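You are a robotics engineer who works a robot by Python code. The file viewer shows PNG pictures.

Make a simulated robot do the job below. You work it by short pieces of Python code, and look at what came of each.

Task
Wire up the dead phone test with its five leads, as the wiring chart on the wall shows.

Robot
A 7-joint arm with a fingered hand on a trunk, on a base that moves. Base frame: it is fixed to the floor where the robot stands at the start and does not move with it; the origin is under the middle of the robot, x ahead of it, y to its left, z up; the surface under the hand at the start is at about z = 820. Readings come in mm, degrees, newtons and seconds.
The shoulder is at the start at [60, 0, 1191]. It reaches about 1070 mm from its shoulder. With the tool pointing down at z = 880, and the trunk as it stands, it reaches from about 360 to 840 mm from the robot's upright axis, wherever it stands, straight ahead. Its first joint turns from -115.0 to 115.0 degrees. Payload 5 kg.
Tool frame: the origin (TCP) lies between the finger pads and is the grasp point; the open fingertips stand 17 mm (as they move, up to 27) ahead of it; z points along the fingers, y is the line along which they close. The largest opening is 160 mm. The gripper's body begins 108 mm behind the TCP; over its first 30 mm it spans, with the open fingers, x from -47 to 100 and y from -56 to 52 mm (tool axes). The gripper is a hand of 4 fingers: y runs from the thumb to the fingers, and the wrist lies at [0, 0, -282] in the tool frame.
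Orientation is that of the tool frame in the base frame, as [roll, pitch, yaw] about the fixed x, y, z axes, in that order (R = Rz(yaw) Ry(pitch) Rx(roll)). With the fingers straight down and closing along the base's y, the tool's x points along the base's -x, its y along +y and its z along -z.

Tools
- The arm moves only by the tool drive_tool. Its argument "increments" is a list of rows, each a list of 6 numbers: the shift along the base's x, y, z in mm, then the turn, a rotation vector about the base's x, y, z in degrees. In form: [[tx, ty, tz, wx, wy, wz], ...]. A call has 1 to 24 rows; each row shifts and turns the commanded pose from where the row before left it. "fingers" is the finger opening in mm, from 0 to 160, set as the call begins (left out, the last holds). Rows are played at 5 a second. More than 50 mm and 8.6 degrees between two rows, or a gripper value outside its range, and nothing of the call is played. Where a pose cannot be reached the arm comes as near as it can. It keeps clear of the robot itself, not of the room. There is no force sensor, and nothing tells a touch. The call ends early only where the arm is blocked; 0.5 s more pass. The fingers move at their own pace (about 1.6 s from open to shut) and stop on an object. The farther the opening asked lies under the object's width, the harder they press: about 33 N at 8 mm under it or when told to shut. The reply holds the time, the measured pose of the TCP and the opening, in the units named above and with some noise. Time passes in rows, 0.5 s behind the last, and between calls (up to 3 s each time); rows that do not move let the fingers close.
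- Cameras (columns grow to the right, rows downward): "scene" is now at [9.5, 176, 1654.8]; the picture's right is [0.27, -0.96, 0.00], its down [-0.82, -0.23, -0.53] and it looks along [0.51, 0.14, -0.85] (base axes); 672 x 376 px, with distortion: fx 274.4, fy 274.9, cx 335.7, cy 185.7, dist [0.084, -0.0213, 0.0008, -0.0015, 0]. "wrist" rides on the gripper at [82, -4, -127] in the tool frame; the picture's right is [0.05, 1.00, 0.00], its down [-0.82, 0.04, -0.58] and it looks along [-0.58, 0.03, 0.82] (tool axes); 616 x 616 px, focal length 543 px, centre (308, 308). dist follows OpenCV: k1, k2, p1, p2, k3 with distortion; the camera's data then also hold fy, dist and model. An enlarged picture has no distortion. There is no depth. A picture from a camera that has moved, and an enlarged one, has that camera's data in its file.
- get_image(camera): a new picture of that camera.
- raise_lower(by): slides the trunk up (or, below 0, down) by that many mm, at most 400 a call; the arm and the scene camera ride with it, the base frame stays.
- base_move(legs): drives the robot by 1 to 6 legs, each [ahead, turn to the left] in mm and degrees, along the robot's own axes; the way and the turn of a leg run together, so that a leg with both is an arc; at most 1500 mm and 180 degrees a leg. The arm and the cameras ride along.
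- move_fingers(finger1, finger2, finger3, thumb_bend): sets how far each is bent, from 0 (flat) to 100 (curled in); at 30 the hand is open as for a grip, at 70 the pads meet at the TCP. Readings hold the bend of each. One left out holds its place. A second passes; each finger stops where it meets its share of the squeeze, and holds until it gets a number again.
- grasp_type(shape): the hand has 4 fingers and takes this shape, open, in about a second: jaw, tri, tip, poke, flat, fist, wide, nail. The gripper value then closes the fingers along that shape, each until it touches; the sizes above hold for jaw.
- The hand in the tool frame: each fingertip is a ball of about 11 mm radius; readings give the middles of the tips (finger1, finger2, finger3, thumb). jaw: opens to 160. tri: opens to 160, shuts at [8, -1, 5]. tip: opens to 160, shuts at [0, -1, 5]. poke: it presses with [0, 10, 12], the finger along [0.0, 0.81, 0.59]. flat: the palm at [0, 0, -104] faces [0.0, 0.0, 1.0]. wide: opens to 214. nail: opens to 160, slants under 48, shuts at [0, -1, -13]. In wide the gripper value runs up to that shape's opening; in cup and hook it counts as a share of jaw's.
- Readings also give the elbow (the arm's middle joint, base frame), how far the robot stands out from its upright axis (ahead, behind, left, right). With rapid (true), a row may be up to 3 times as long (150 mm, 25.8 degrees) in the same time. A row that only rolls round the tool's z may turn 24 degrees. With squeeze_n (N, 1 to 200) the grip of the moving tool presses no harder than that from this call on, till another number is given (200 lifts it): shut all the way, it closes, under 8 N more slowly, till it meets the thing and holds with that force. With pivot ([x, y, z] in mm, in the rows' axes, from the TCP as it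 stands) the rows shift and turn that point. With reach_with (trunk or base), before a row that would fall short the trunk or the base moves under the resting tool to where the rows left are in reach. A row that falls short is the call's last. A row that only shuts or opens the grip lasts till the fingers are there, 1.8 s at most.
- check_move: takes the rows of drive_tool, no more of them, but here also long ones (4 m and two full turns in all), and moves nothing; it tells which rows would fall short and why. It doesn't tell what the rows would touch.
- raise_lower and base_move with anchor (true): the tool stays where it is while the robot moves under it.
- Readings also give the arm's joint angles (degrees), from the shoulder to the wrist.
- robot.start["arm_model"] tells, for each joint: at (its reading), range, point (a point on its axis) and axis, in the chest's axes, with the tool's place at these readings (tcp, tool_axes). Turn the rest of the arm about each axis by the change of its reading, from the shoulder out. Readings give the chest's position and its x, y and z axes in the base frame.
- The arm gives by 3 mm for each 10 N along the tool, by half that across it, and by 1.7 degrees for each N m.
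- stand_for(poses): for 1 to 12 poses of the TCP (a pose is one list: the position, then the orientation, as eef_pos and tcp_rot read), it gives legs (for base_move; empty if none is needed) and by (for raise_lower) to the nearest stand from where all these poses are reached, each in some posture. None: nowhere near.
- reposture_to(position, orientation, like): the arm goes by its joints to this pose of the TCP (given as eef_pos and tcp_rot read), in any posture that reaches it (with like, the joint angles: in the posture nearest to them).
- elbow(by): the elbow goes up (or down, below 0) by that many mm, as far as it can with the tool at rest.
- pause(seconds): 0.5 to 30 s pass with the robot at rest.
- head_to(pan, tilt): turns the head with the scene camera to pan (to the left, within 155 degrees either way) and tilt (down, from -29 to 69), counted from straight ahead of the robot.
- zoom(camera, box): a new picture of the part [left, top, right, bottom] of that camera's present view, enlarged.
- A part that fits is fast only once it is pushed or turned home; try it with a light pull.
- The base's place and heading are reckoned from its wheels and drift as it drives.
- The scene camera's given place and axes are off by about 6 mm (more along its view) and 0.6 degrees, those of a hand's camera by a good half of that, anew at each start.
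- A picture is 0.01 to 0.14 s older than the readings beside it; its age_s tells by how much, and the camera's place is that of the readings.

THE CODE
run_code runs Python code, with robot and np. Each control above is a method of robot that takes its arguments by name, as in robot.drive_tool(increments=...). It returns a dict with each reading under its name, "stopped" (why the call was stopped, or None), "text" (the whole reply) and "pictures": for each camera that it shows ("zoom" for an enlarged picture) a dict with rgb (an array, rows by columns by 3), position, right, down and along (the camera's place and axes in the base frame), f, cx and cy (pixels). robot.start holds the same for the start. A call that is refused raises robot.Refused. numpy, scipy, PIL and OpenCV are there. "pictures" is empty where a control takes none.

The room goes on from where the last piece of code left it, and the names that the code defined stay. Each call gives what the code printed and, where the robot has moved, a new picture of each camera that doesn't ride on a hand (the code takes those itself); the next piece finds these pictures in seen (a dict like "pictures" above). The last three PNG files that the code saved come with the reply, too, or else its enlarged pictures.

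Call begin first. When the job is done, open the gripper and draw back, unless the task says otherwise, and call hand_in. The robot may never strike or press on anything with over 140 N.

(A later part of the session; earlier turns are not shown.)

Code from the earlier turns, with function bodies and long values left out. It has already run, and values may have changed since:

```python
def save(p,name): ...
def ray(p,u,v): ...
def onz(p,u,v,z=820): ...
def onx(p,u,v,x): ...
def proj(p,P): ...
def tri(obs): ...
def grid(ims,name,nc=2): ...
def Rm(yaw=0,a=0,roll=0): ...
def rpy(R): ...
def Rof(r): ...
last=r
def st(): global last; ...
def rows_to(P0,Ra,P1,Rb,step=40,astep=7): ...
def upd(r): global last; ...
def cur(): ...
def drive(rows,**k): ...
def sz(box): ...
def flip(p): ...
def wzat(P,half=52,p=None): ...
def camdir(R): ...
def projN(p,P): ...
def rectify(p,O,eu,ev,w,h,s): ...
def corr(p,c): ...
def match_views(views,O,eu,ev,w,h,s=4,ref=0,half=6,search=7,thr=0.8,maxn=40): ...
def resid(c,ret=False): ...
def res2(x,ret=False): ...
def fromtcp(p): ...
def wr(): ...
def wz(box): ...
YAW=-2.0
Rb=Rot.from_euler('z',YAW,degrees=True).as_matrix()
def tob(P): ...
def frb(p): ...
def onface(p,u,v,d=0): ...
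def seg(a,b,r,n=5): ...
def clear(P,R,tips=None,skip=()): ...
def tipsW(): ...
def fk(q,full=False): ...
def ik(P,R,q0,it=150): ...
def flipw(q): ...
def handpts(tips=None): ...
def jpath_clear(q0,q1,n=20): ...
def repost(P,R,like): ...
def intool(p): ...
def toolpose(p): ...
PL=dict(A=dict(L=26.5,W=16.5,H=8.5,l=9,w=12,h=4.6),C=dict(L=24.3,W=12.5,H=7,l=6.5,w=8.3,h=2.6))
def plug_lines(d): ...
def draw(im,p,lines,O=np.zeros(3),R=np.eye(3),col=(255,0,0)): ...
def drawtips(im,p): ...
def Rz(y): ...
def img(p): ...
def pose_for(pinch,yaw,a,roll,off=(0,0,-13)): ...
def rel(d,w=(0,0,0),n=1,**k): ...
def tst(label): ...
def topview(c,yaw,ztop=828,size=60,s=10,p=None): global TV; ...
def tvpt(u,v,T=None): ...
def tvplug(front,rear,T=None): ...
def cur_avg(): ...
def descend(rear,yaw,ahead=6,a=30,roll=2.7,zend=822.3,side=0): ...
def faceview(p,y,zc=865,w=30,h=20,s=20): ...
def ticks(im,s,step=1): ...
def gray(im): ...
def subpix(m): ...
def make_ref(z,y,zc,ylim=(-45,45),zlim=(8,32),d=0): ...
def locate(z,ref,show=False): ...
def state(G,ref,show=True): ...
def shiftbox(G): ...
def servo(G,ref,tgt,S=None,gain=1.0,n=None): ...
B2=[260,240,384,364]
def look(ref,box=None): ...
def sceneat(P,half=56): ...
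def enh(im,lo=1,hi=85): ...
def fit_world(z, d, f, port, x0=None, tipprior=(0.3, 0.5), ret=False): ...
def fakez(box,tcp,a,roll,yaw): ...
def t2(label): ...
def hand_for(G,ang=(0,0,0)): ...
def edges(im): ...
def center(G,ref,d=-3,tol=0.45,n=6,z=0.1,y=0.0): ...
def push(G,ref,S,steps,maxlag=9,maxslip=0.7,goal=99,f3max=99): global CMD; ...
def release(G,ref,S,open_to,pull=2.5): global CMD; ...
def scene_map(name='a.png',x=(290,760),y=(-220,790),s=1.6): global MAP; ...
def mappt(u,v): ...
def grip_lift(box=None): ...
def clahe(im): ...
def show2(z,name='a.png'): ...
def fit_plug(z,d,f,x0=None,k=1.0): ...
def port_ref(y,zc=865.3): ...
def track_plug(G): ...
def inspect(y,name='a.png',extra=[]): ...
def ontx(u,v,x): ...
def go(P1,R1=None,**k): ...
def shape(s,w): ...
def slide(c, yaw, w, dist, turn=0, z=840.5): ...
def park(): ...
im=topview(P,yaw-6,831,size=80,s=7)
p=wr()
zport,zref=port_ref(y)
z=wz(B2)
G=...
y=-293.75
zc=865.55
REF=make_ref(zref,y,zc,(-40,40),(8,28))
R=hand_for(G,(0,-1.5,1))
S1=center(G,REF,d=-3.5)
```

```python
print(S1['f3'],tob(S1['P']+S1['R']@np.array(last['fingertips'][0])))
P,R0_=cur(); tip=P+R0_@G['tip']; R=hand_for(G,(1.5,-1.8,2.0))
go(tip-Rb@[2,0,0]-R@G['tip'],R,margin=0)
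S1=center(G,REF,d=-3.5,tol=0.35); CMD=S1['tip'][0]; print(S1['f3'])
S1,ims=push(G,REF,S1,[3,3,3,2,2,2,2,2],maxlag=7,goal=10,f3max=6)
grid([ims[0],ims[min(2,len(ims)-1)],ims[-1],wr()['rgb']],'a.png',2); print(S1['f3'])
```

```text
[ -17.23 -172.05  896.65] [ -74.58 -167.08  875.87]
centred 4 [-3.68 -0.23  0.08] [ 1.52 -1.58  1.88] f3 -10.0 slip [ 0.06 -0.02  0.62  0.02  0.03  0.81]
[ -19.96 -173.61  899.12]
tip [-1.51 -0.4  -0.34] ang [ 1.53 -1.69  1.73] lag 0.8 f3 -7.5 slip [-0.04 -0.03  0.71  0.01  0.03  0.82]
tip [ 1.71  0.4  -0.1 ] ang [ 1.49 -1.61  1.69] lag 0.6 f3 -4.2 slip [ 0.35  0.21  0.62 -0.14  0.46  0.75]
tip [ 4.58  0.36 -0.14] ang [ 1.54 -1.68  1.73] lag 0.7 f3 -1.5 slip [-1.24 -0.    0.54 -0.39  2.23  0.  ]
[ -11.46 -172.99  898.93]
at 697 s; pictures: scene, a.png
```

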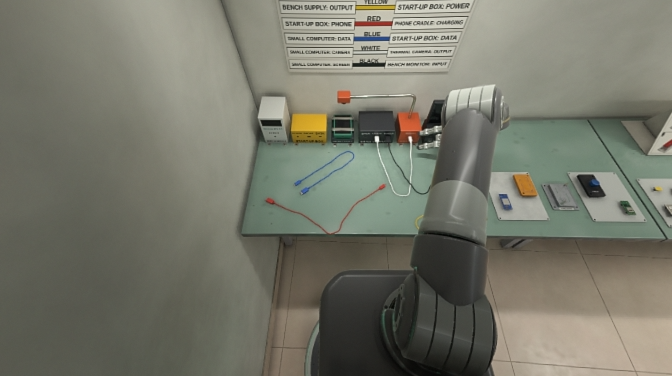

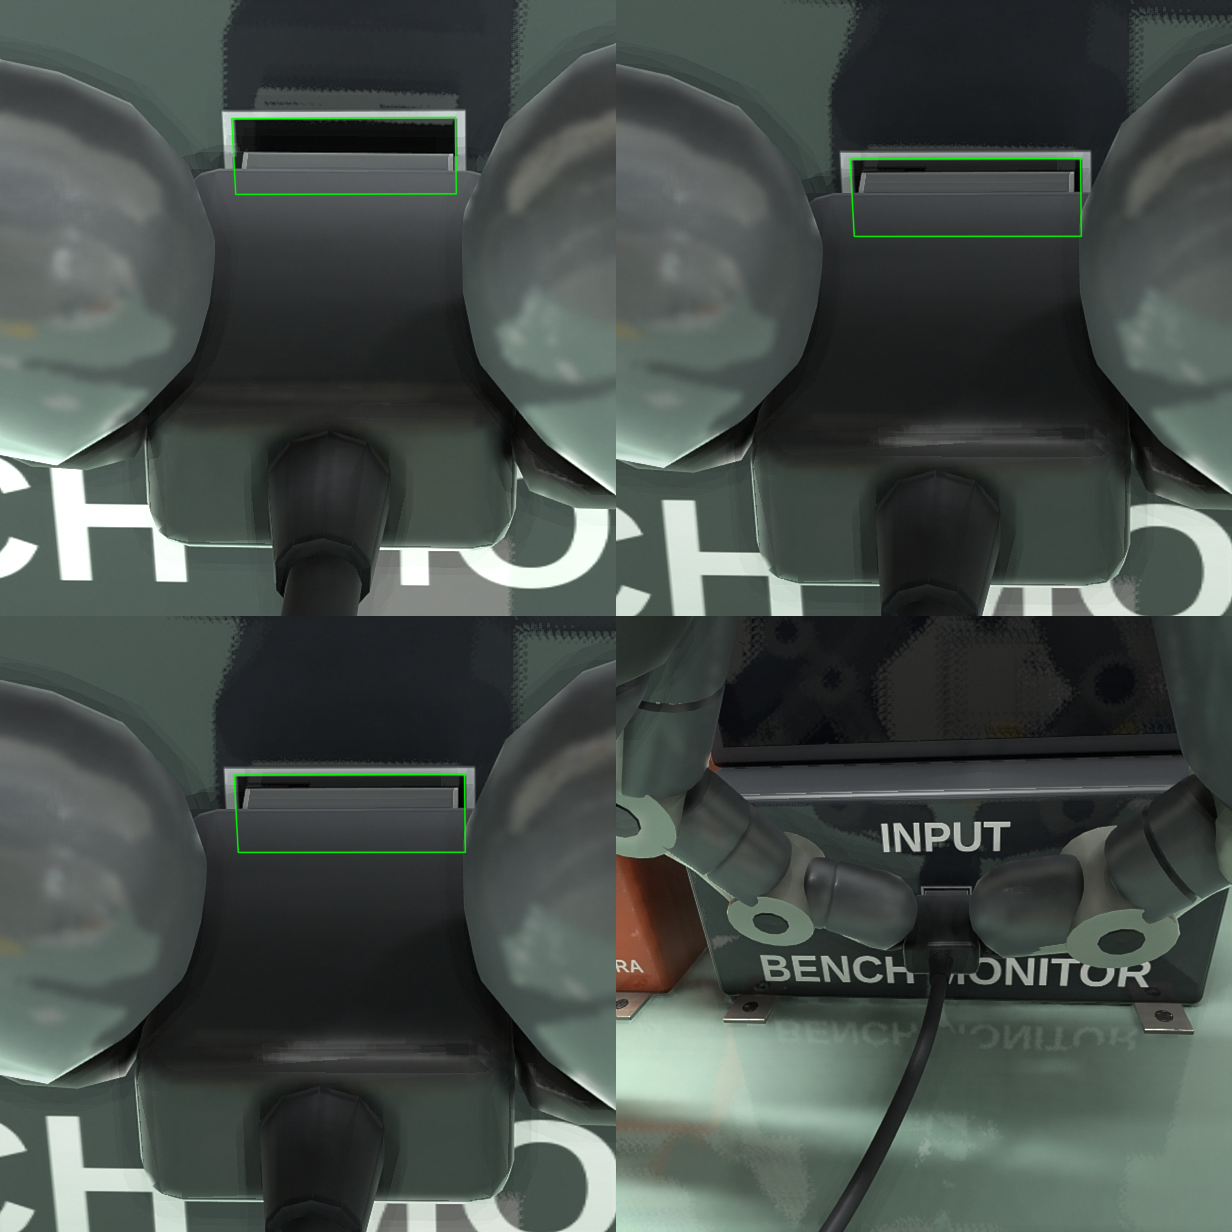

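```python
z=wz([260,250,384,374]); show2(z,'b.png'); print(last['width'],last['fingertips'],last.get('bend'),last['text'][-600:])
```

```text
134.7 [[29.8, 126.3, -16.5], [-0.5, 15.8, -12.3], [-30.8, 120.3, -10.4], [0.1, -20.0, -15.1]] [0.0, 72.0, 4.0, 56.0]  178.9]
width: 134.7
shape: fingers
bend: [0.0, 72.0, 4.0, 56.0]
fingertips: [[29.8, 126.3, -16.5], [-0.5, 15.8, -12.3], [-30.8, 120.3, -10.4], [0.1, -20.0, -15.1]]
joint angles: [15.6, 76.3, -26.9, 62.5, -96.0, -46.6, 26.9]
elbow: [326.5, 154.9, 1353.6]
joints allow a turn about the tool's z of: [140.0, -200.0]
trunk travel left (down, up): [-905.0, 85.0]
robot x, y, heading: [-101.5, 283.4, -0.8]
stands out: [812.0, 302.0, 345.0, 410.0]
chest position: [-98.8, 286.1, 1295.9]
chest axes: [[0.9998, -0.0199, -0.0001], [0.0199, 0.9998, 0.0001], [0.0001, -0.0001, 1.0]]
head pan, tilt: [0.1, 58.0]
at 697 s; pictures: b.png
```

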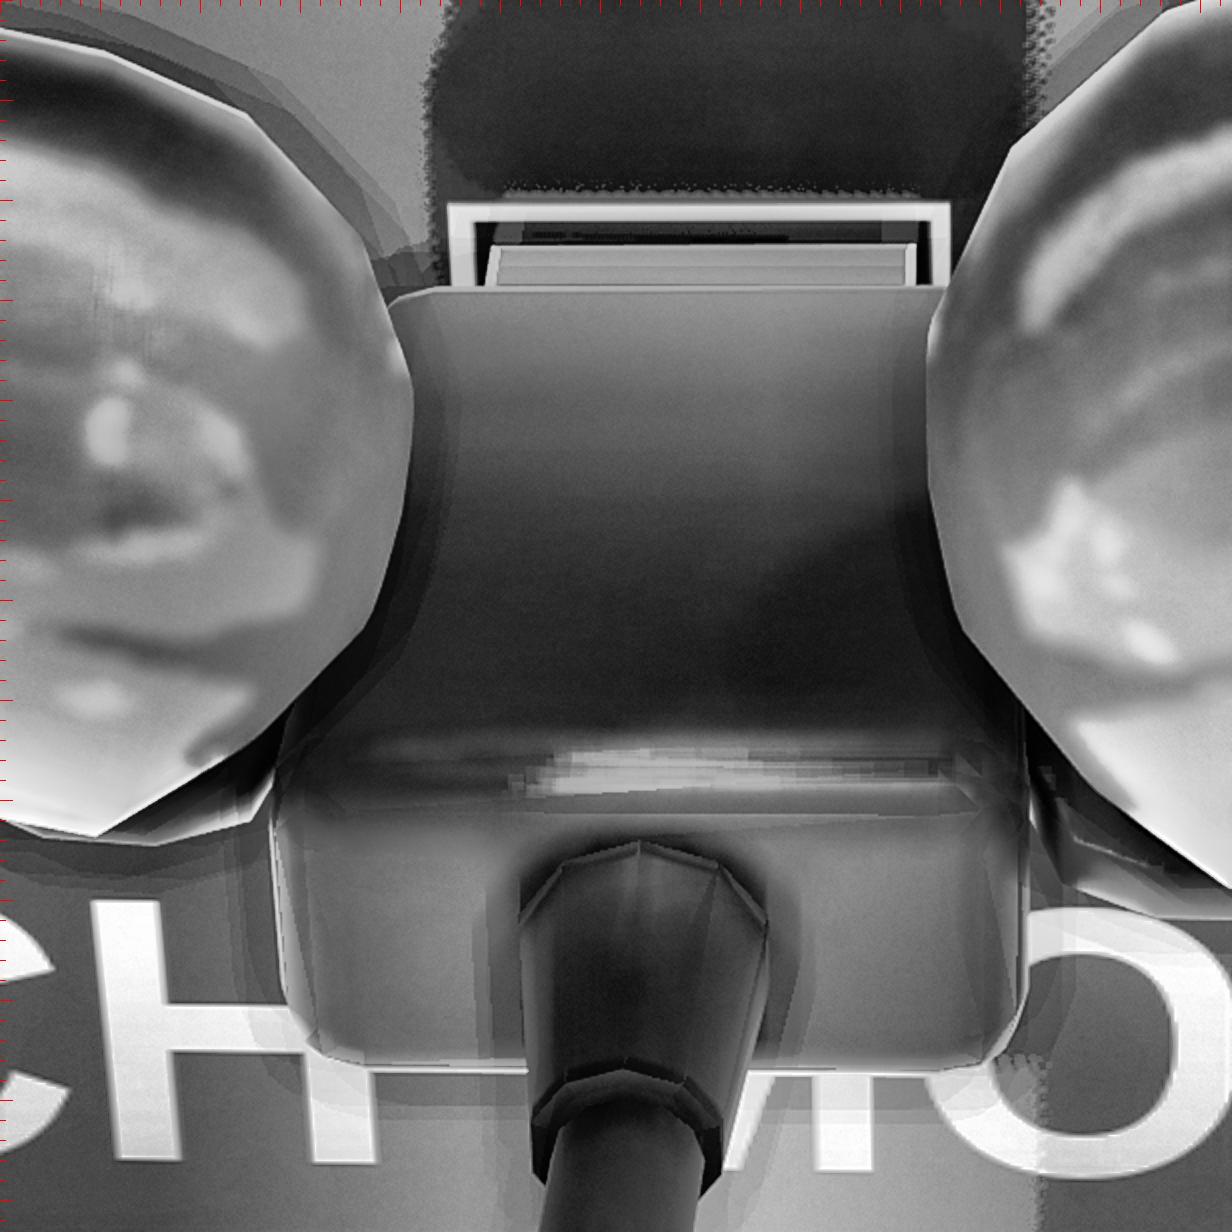

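```python
G1=fit_plug(z,PL['H'],dict(tl=(490,245),tr=(916,243),front=[(440,287),(930,286)],left=[(270,850),(277,970)],right=[(1030,880),(1029,980)],bottom=[(380,1069),(930,1073)],root=(642,920),end=(627,1120)),k=2); G1['box']=[260,250,384,374]
S=state(G1,REF)
rel(Rb@[-16,0,0],n=4)
z0=wz(B2)
drive([[0]*6]*2,fingers=0,squeeze_n=200); upd(robot.pause(seconds=2)); print(last['width'],last['fingertips'],last['bend'] if 'bend' in last else None)
z1=wz(B2)
upd(robot.move_fingers(finger1=0,finger3=0)); upd(robot.pause(seconds=0.5)); print(last['fingertips'],last['bend'])
z=wz(B2); grid([z0['rgb'],z1['rgb'],z['rgb']],'a.png',3); show2(z,'b.png')
```

```text
tip (fwd,left,up) [29.53 -3.18  0.7 ] rear [-8.71 -1.93 -3.6 ] roll,pitch(down+),yaw [-3.71 -6.41 -1.87] res [-0.01  0.05 -0.02  0.07 -0.07 -0.08  0.01  0.07  0.    0.   -0.   -0.05  0.02 -0.06]
locate 16 [ 0.27 -0.76 -0.38 -0.01  0.02 -0.07] 0.010179963831871908
  tip [ 1.05 -0.13  0.14] ang [ 0.4  -2.39  0.84] f3 front -1.5 slip [-0.   -0.    1.   -0.   -0.    0.99]
10.7 [[30.2, 93.3, 3.7], [-0.9, 16.0, -11.6], [-29.7, 106.1, 0.4], [-0.4, -20.6, -13.9]] [27.0, 72.0, 16.0, 57.0]
[[29.7, 125.5, -16.4], [-0.9, 16.0, -11.6], [-30.0, 117.8, -9.0], [-0.4, -20.6, -13.9]] [0.0, 72.0, 6.0, 57.0]
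at 702 s; pictures: scene, a.png, b.png
```

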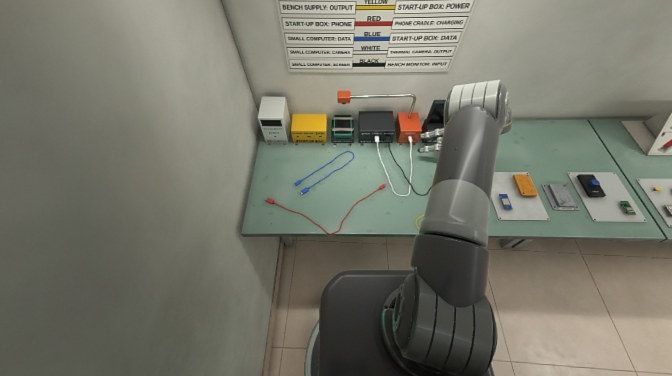

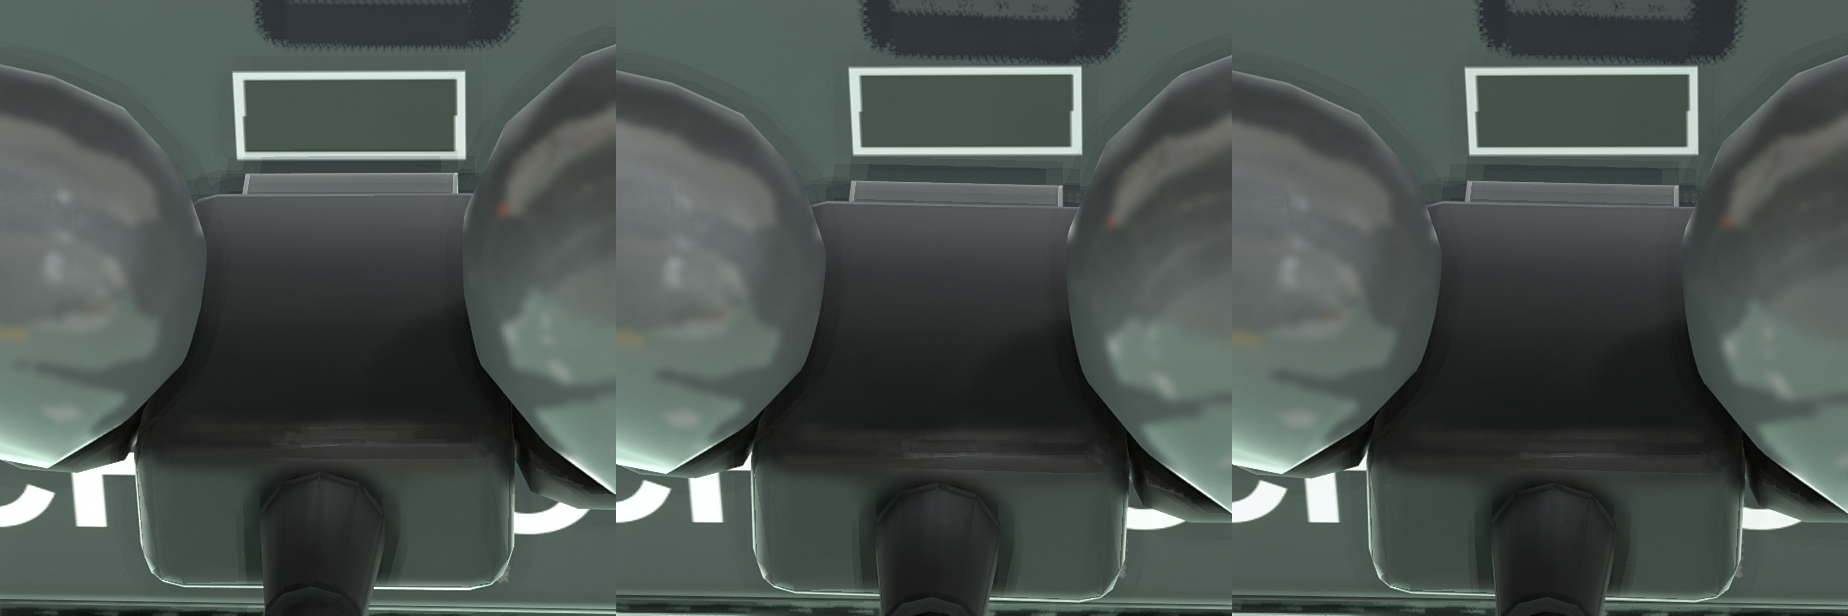

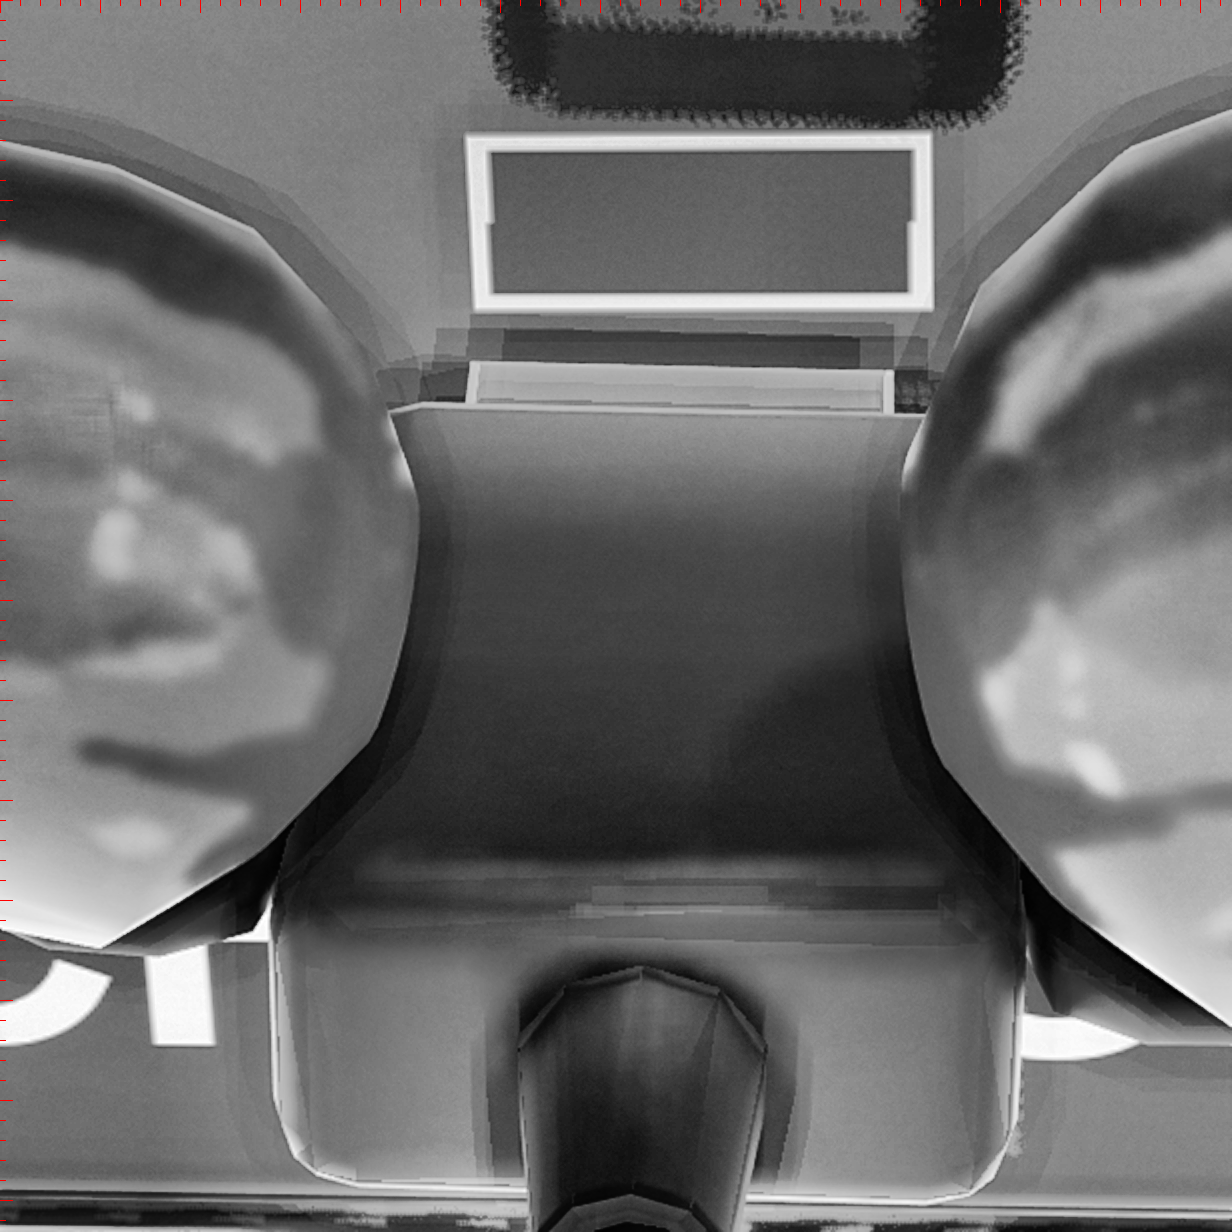

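```python
G=fit_plug(z,PL['H'],dict(tl=(471,361),tr=(894,371),front=[(430,402),(900,412)],left=[(271,950),(273,1080)],right=[(1025,980),(1020,1100)],bottom=[(370,1188),(920,1201)],root=(642,1050)),k=2); G['box']=B2
P,R0_=cur(); tip=P+R0_@G['tip']; R=hand_for(G,(1.8,-2.0,2.0))
go(tip-R@G['tip'],R,margin=0)
S1=center(G,REF,d=-3.5,tol=0.35); CMD=S1['tip'][0]; print(S1['f3'])
S1,ims=push(G,REF,S1,[3,3,2,2,2,2,2,2],maxlag=7,goal=10,f3max=3)
grid([ims[0],ims[min(2,len(ims)-1)],ims[-1],wr()['rgb']],'a.png',2); print(S1['f3'])
```

```text
tip (fwd,left,up) [30.25 -2.46 -0.35] rear [-7.99 -1.89 -4.8 ] roll,pitch(down+),yaw [-1.85 -6.64 -0.86] res [ 0.    0.04  0.   -0.01 -0.   -0.03 -0.05  0.03  0.    0.03  0.03 -0.04  0.05]
centred 2 [-3.88  0.32 -0.12] [ 1.81 -2.24  1.95] f3 -7.0 slip [-0.04 -0.01  0.84 -0.01 -0.02  0.87]
[ -16.97 -175.48  896.93]
tip [-0.56 -0.69  0.8 ] ang [ 1.83 -2.13  1.83] lag -0.3 f3 -3.3 slip [-0.03 -0.02  0.81 -0.01 -0.01  0.89]
tip [ 1.45 -0.43  0.65] ang [ 1.78 -2.21  1.98] lag 0.7 f3 -1.7 slip [-0.1   0.33  0.74 -0.07 -0.13  0.87]
tip [ 2.26 -0.45  0.54] ang [ 1.78 -2.    1.89] lag 1.9 f3 -0.6 slip [-0.11  0.27  0.7  -0.12 -0.13  0.87]
tip [ 4.57 -0.58  0.41] ang [ 1.76 -2.18  2.28] lag 1.5 f3 1.0 slip [-0.79  0.96  0.71 -0.54  1.17  0.76]
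[  -9.01 -175.15  897.68]
at 706 s; pictures: scene, a.png
```

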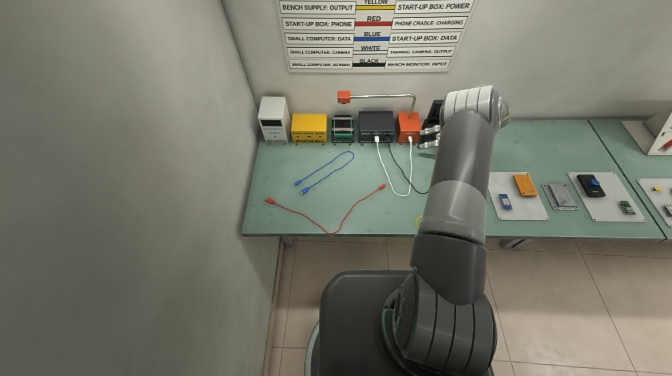

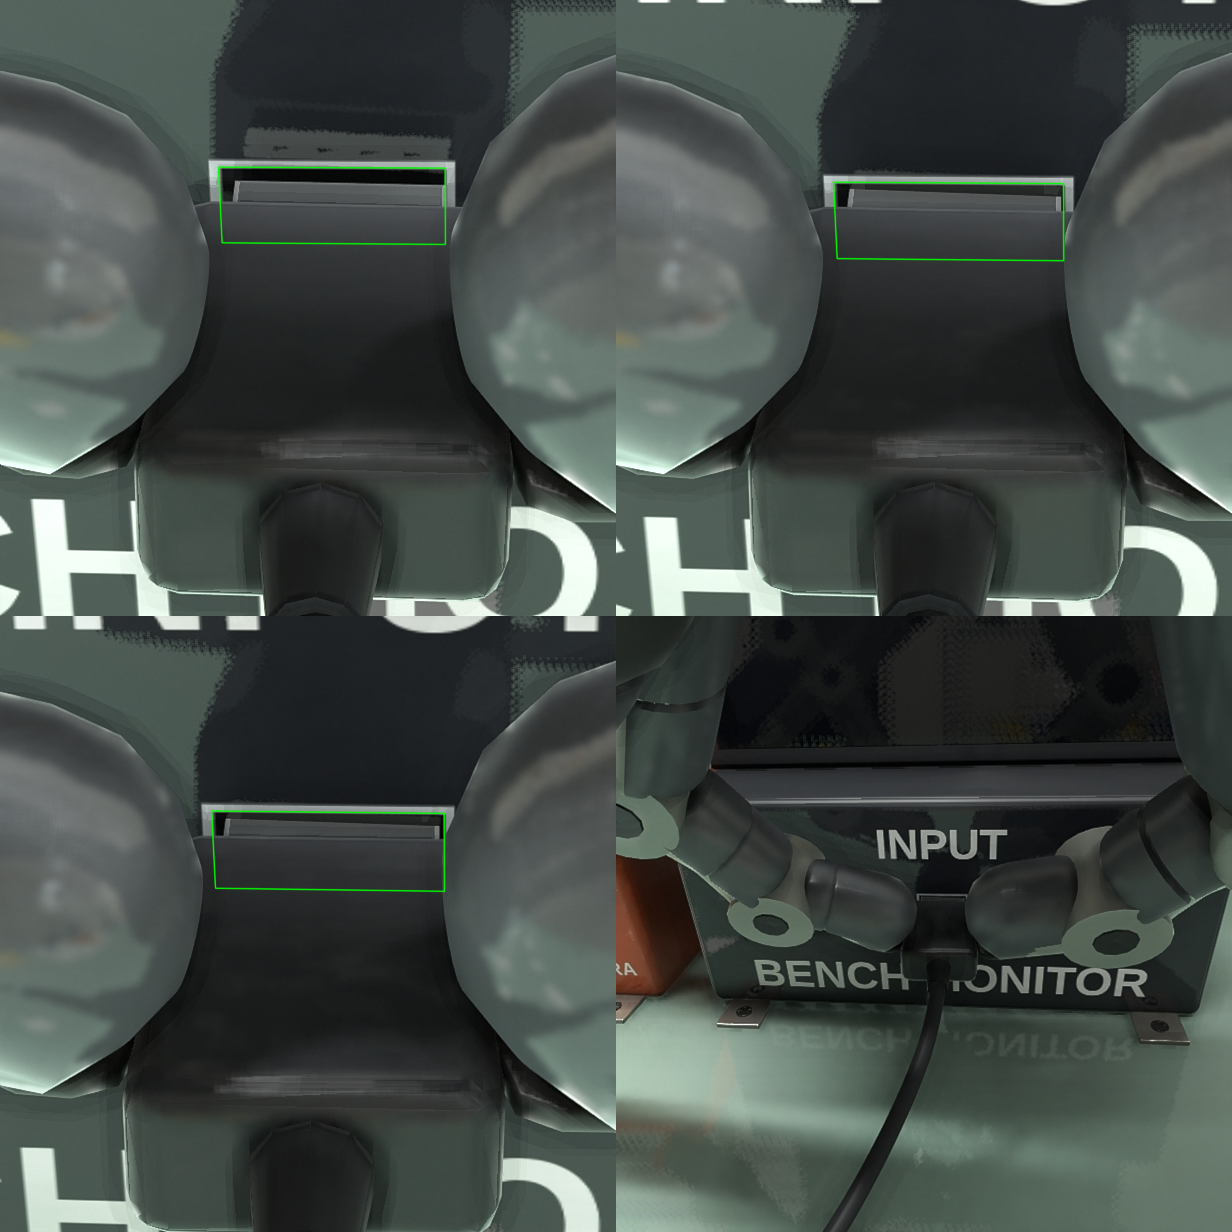

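```python
rel(Rb@[-14,0,0],n=5)
R=Rm(YAW,30,2.6)
go(frb([-90,-300,870]),R,step=20,margin=2)
z=wz([260,250,384,374]); print(track_plug(G)[0])
go(frb([-130,-320,838]),R,step=20,skip=('table',))
p=wr(); s=sceneat([560,-30,830],90); grid([p['rgb'],s['rgb']],'a.png'); print(cur()[0],tipsW())
```

```text
[-0.48  0.95  0.62 -0.68  1.49  0.69]
[572.4 -73.  839.1] [[543.6   54.28 844.68]
 [567.97 -57.34 850.35]
 [598.61  44.95 869.54]
 [564.25 -92.36 850.17]]
at 709 s; pictures: scene, a.png
```

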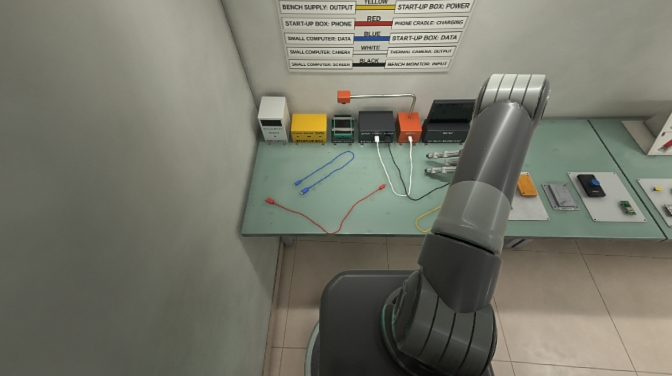

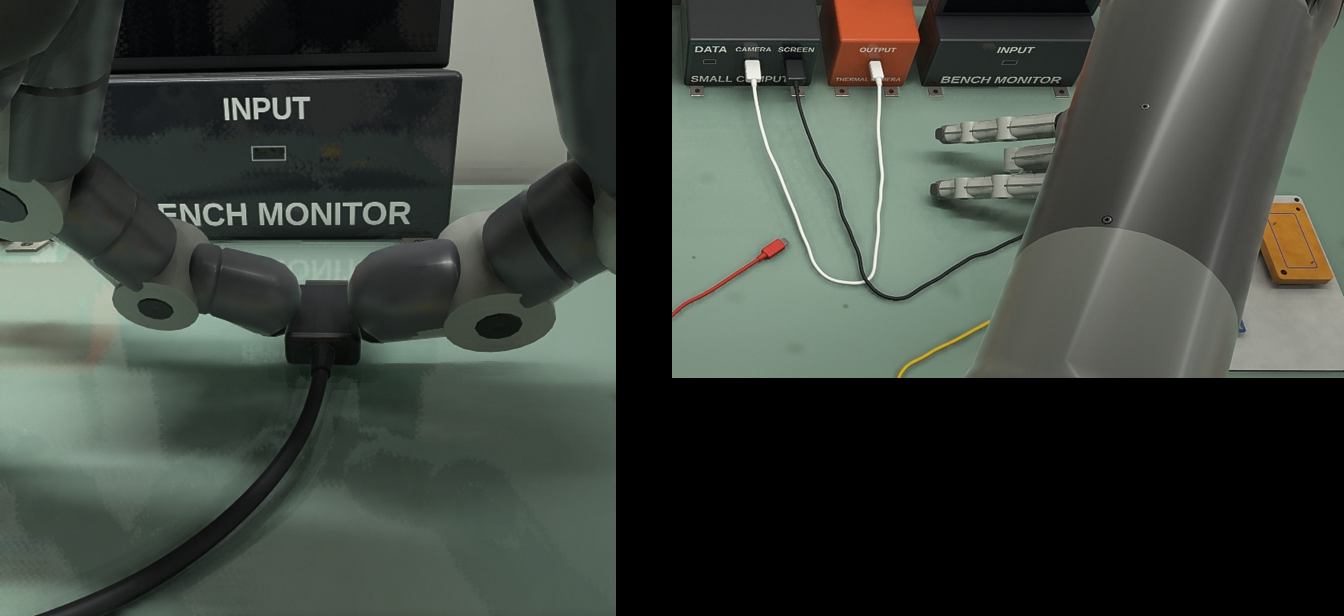

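```python
R=Rm(YAW+3,28,2.2)
go(frb([-130,-320,831]),R,skip=('table',),step=4); i0=wz([230,240,410,420])['rgb']
rel([0,0,-2.5],n=2); i1=wz([230,240,410,420])['rgb']
drive([[0]*6]*3,fingers=22); print(last['shape'],last['width'],last['fingertips']); i2=wz([230,240,410,420])['rgb']
rel(Rb@[-3,0,-4],n=3); z=wz([230,240,410,420]); print(cur()[0],tipsW()[:,2])
grid([i0,i1,i2,z['rgb']],'a.png',2)
```

```text
nail 22.8 [[30.0, 124.9, -15.5], [0.1, 22.3, -12.2], [-30.6, 123.5, -13.1], [0.4, -24.1, -14.1]]
[567.6 -74.3 824.2] [828.92 835.83 854.75 835.51]
at 714 s; pictures: scene, a.png
```

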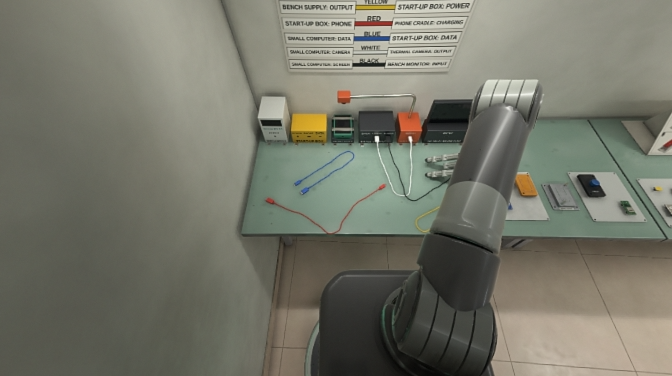

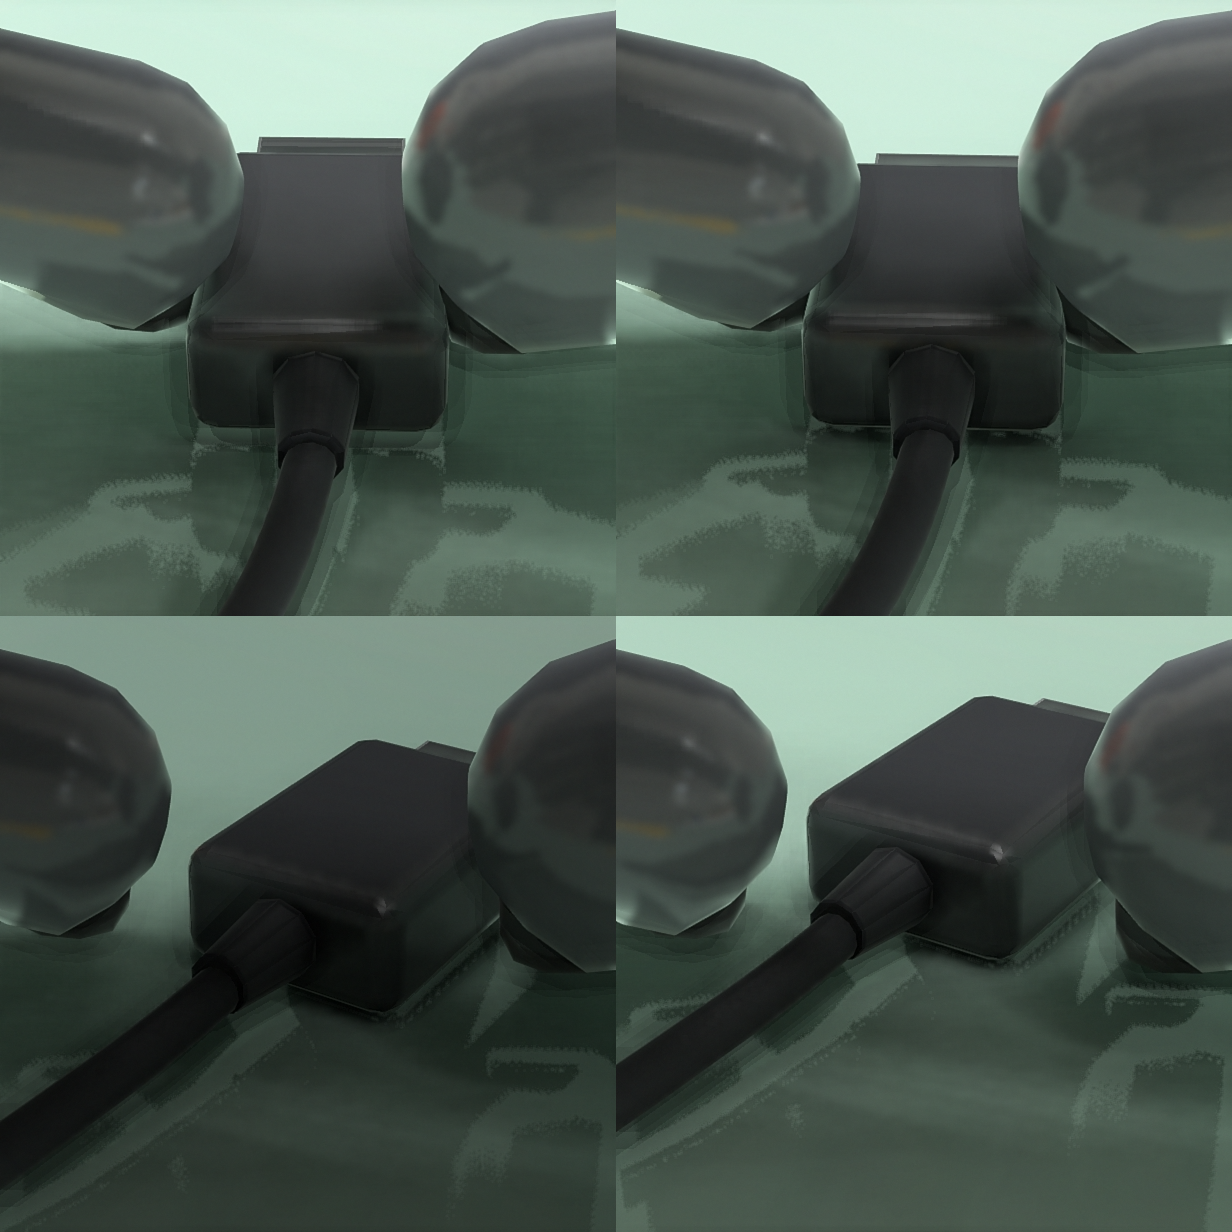

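```python
drive([[0]*6]*2,fingers=34); rel([0,0,40],n=4)
c=np.array([575,-78.]); yw=-35
Q=c+(Rz(yw)@[25,0,0])[:2]
go([Q[0],Q[1],882],Rm(yw,0))
im=topview(c,yw,831,80,7); grid([im,wr()['rgb']],'a.png')
```

```text
Traceback (most recent call last):
  File "code117", line 4, in <module>
    go([Q[0],Q[1],882],Rm(yw,0))
    ~~^^^^^^^^^^^^^^^^^^^^^^^^^^
  File "code90", line 10, in go
    return _go(P1,R1,**k)
  File "code23", line 34, in go
    if c[0]<min(margin,c0-0.5): raise Exception(f'too close {c} at {t}')
                                ^^^^^^^^^^^^^^^^^^^^^^^^^^^^^^^^^^^^^^^^
Exception: too close (np.float64(2.2), 'mon', [-30.0, 122.0, -13.0]) at 1.0
at 716 s; pictures: scene
```

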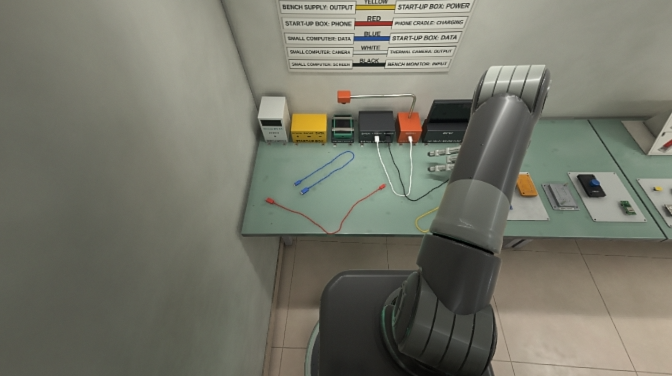

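```python
yw=-25
Q=c+(Rz(yw)@[12,0,0])[:2]
go([Q[0],Q[1],882],Rm(yw,0))
im=topview(c,yw,831,80,7); grid([im,wr()['rgb']],'a.png')
```

```text
at 718 s; pictures: scene, a.png
```

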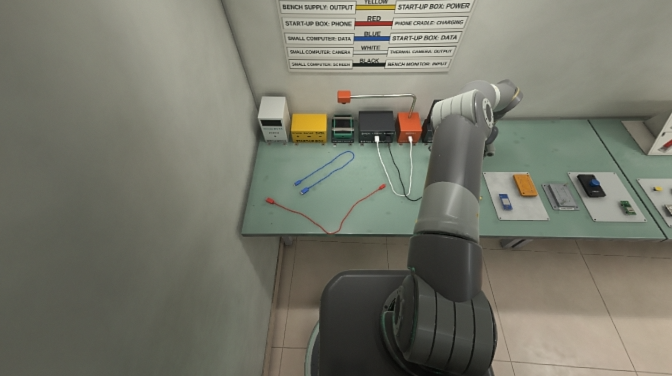

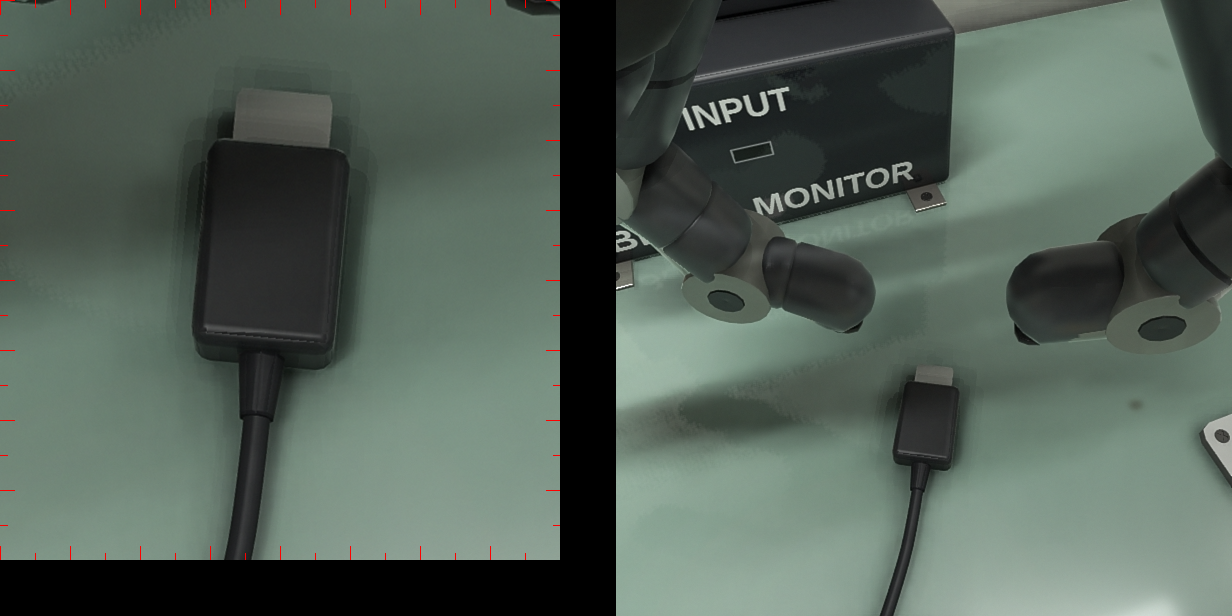

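```python
rear,yaw=tvplug((279,144),(263,341))
drive([[0]*6],fingers=30)
descend(rear,yaw,ahead=7.5,a=29,roll=2.4,zend=820.6)
def grip_lift(box=None):
    box=box or B2
    ims=[wz([230,240,410,420])['rgb']]
    drive([[0]*6],fingers=0,squeeze_n=6); upd(robot.pause(seconds=1)); print('6N',last['width'],last['fingertips'][1],last['fingertips'][3]); ims.append(wz(box)['rgb'])
    drive([[0]*6]*3,squeeze_n=200); upd(robot.pause(seconds=1.5)); print('full',last['width'],last['fingertips'][1],last['fingertips'][3])
    drive([[0]*6]*2,fingers=0,squeeze_n=200); upd(robot.pause(seconds=1.5)); print('again',last['width'],last['fingertips'][1],last['fingertips'][3],cur()[0])
    upd(robot.move_fingers(finger1=0,finger3=0)); upd(robot.pause(seconds=0.5)); print(last['fingertips']); ims.append(wz(box)['rgb'])
    rel([0,0,12],n=3); rel([0,0,24],n=3); print(last['fingertips']); z=wz(box); ims.append(z['rgb'])
    grid(ims,'a.png',2); return z
zp=grip_lift(); show2(zp,'b.png')
```

```text
rear [568.13 -72.12 831.  ] yaw -29.6 len 28.2
cam [576.12 -76.92 833.3 ] tcp [575.3 -76.5 833.3]
down [572.6 -76.9 823.4] rot err [ 0.57 -0.14  0.39] [829.52 835.32 857.34 834.16] [12.7, 70.9, -24.4, 88.0, -61.3, -23.9, 1.1]
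6N 15.7 [-0.7, 18.4, -11.6] [0.2, -20.5, -14.0]
full 12.8 [-0.1, 16.8, -12.8] [-0.6, -20.2, -14.3]
again 12.8 [-0.1, 16.8, -12.8] [-0.6, -20.2, -14.3] [573.  -73.5 823.2]
[[30.0, 127.2, -17.3], [-0.1, 16.8, -12.8], [-28.8, 125.8, -15.9], [-0.6, -20.2, -14.3]]
[[30.1, 120.0, -11.4], [-0.1, 16.8, -12.8], [-28.8, 125.8, -15.9], [-0.6, -20.2, -14.3]]
at 733 s; pictures: scene, a.png, b.png
```

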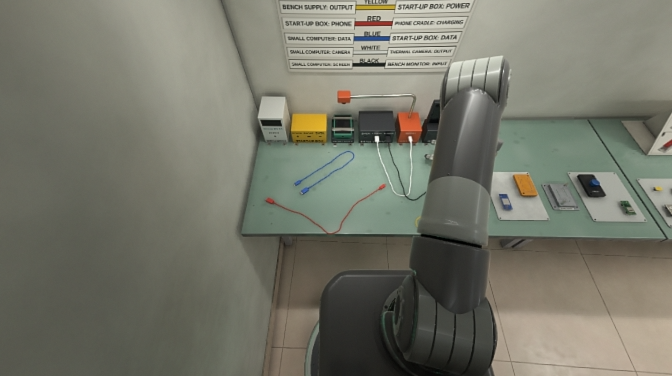

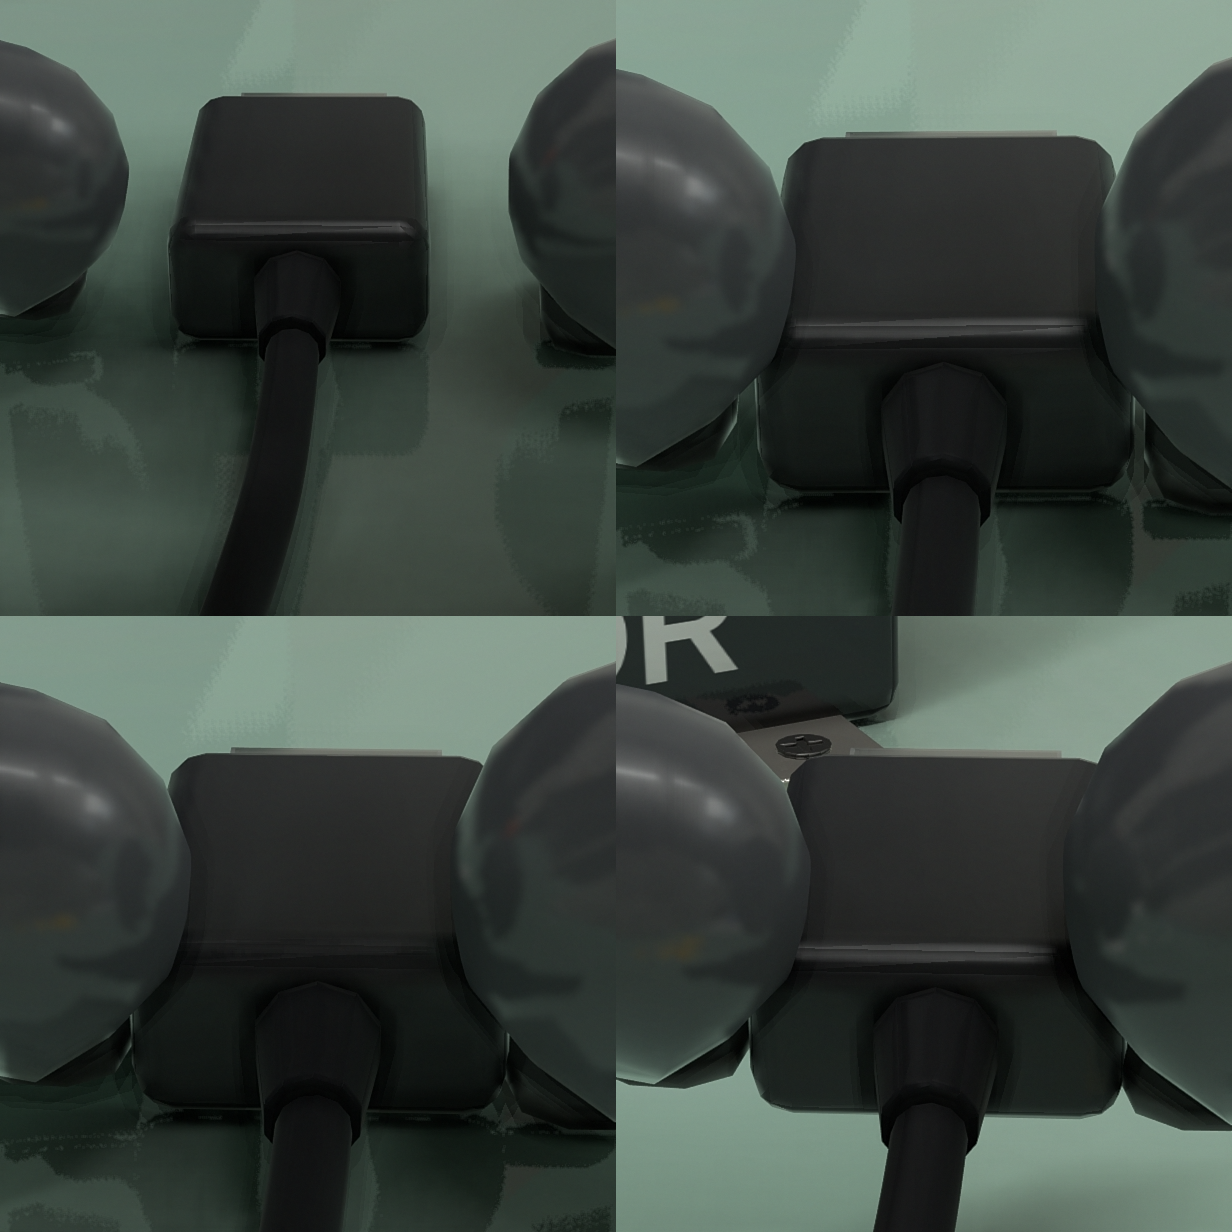

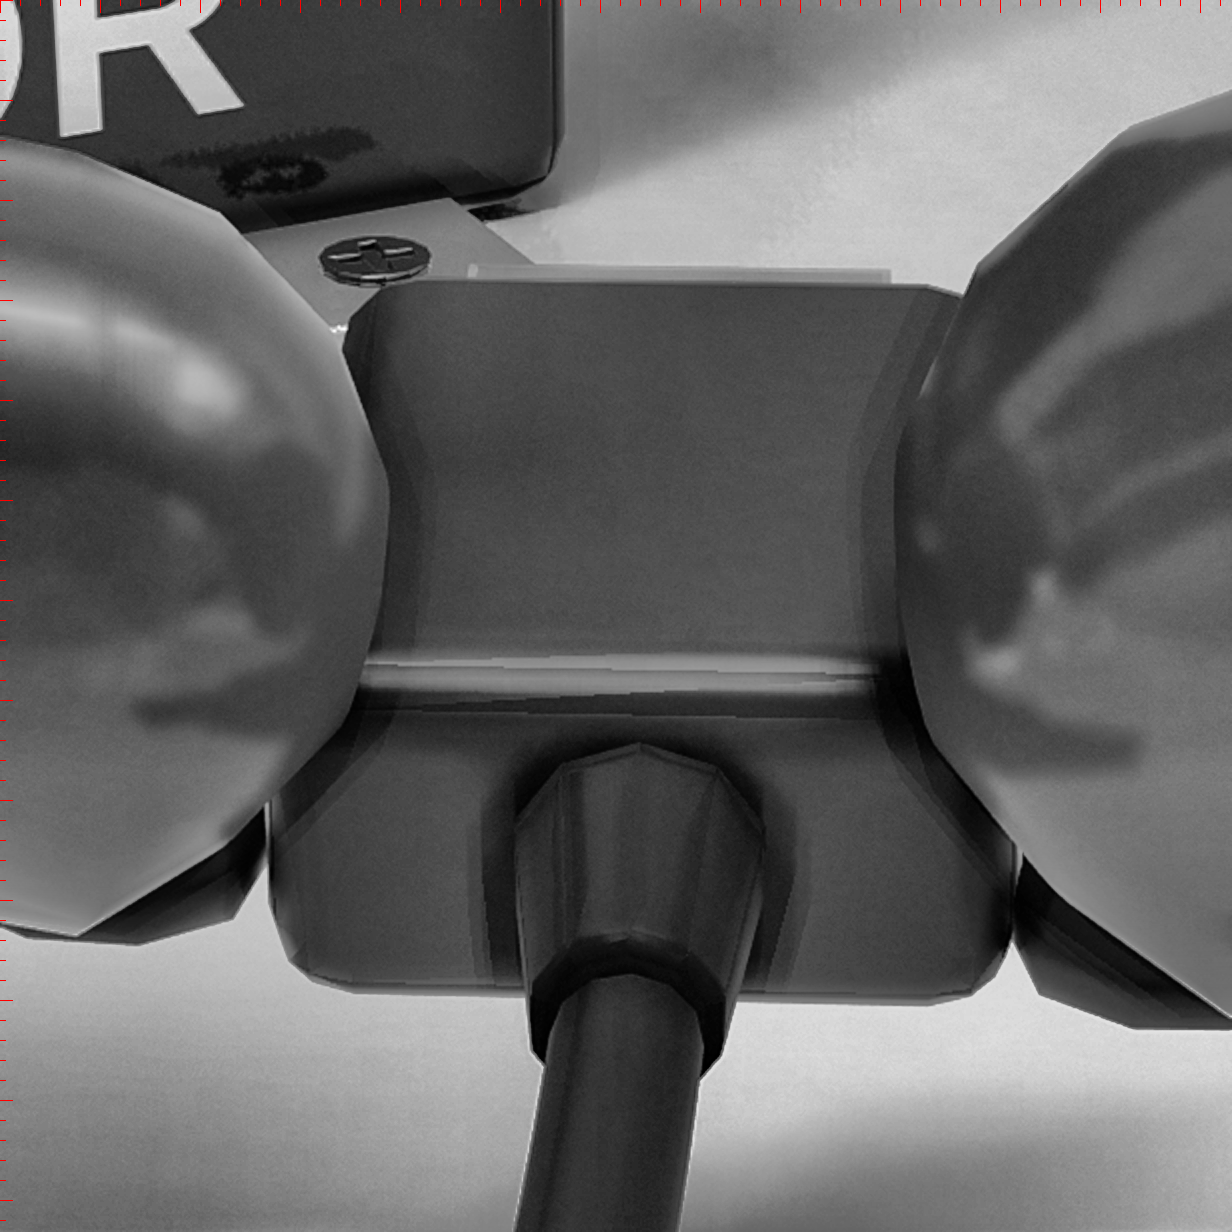

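```python
G=fit_plug(zp,PL['H'],dict(tl=(470,264),tr=(891,270),front=[(420,280),(910,285)],left=[(269,820),(270,880)],right=[(1015,870),(1013,915)],bottom=[(370,993),(920,1004)],root=(640,830),end=(627,1010)),k=2); G['box']=B2
R=hand_for(G,(0.8,-1.2,1.5)); y=-293.75; zc=865.55
go(frb([-70,y,862])-R@G['tip'],R,step=20,astep=5)
go(frb([-12,y,zc])-R@G['tip'],R,step=12,margin=2)
S1=state(G,REF); S1=center(G,REF,d=-3.5,tol=0.3); CMD=S1['tip'][0]; print(S1['f3'])
grid([S1['im'],wr()['rgb']],'a.png')
```

```text
tip (fwd,left,up) [33.23 -2.27  1.78] rear [-5.23 -1.52  0.26] roll,pitch(down+),yaw [-2.2  -2.26 -1.11] res [ 0.02  0.03 -0.05  0.01 -0.05 -0.01  0.    0.03 -0.02 -0.03  0.   -0.02 -0.03 -0.03]
locate 16 [ 0.13 -0.1  -0.44 -0.02  0.01 -0.03] 0.008879370669807507
  tip [-11.59   0.9    0.22] ang [ 0.97 -1.22  1.57] f3 front -23.4 slip [-0.08 -0.08  0.65  0.    0.03  0.76]
centred 5 [-3.57 -0.08 -0.36] [ 0.92 -1.37  1.56] f3 -15.5 slip [-1.43 -1.06  0.5   0.    0.05  0.75]
[ -25.48 -168.33  898.79]
at 740 s; pictures: scene, a.png
```

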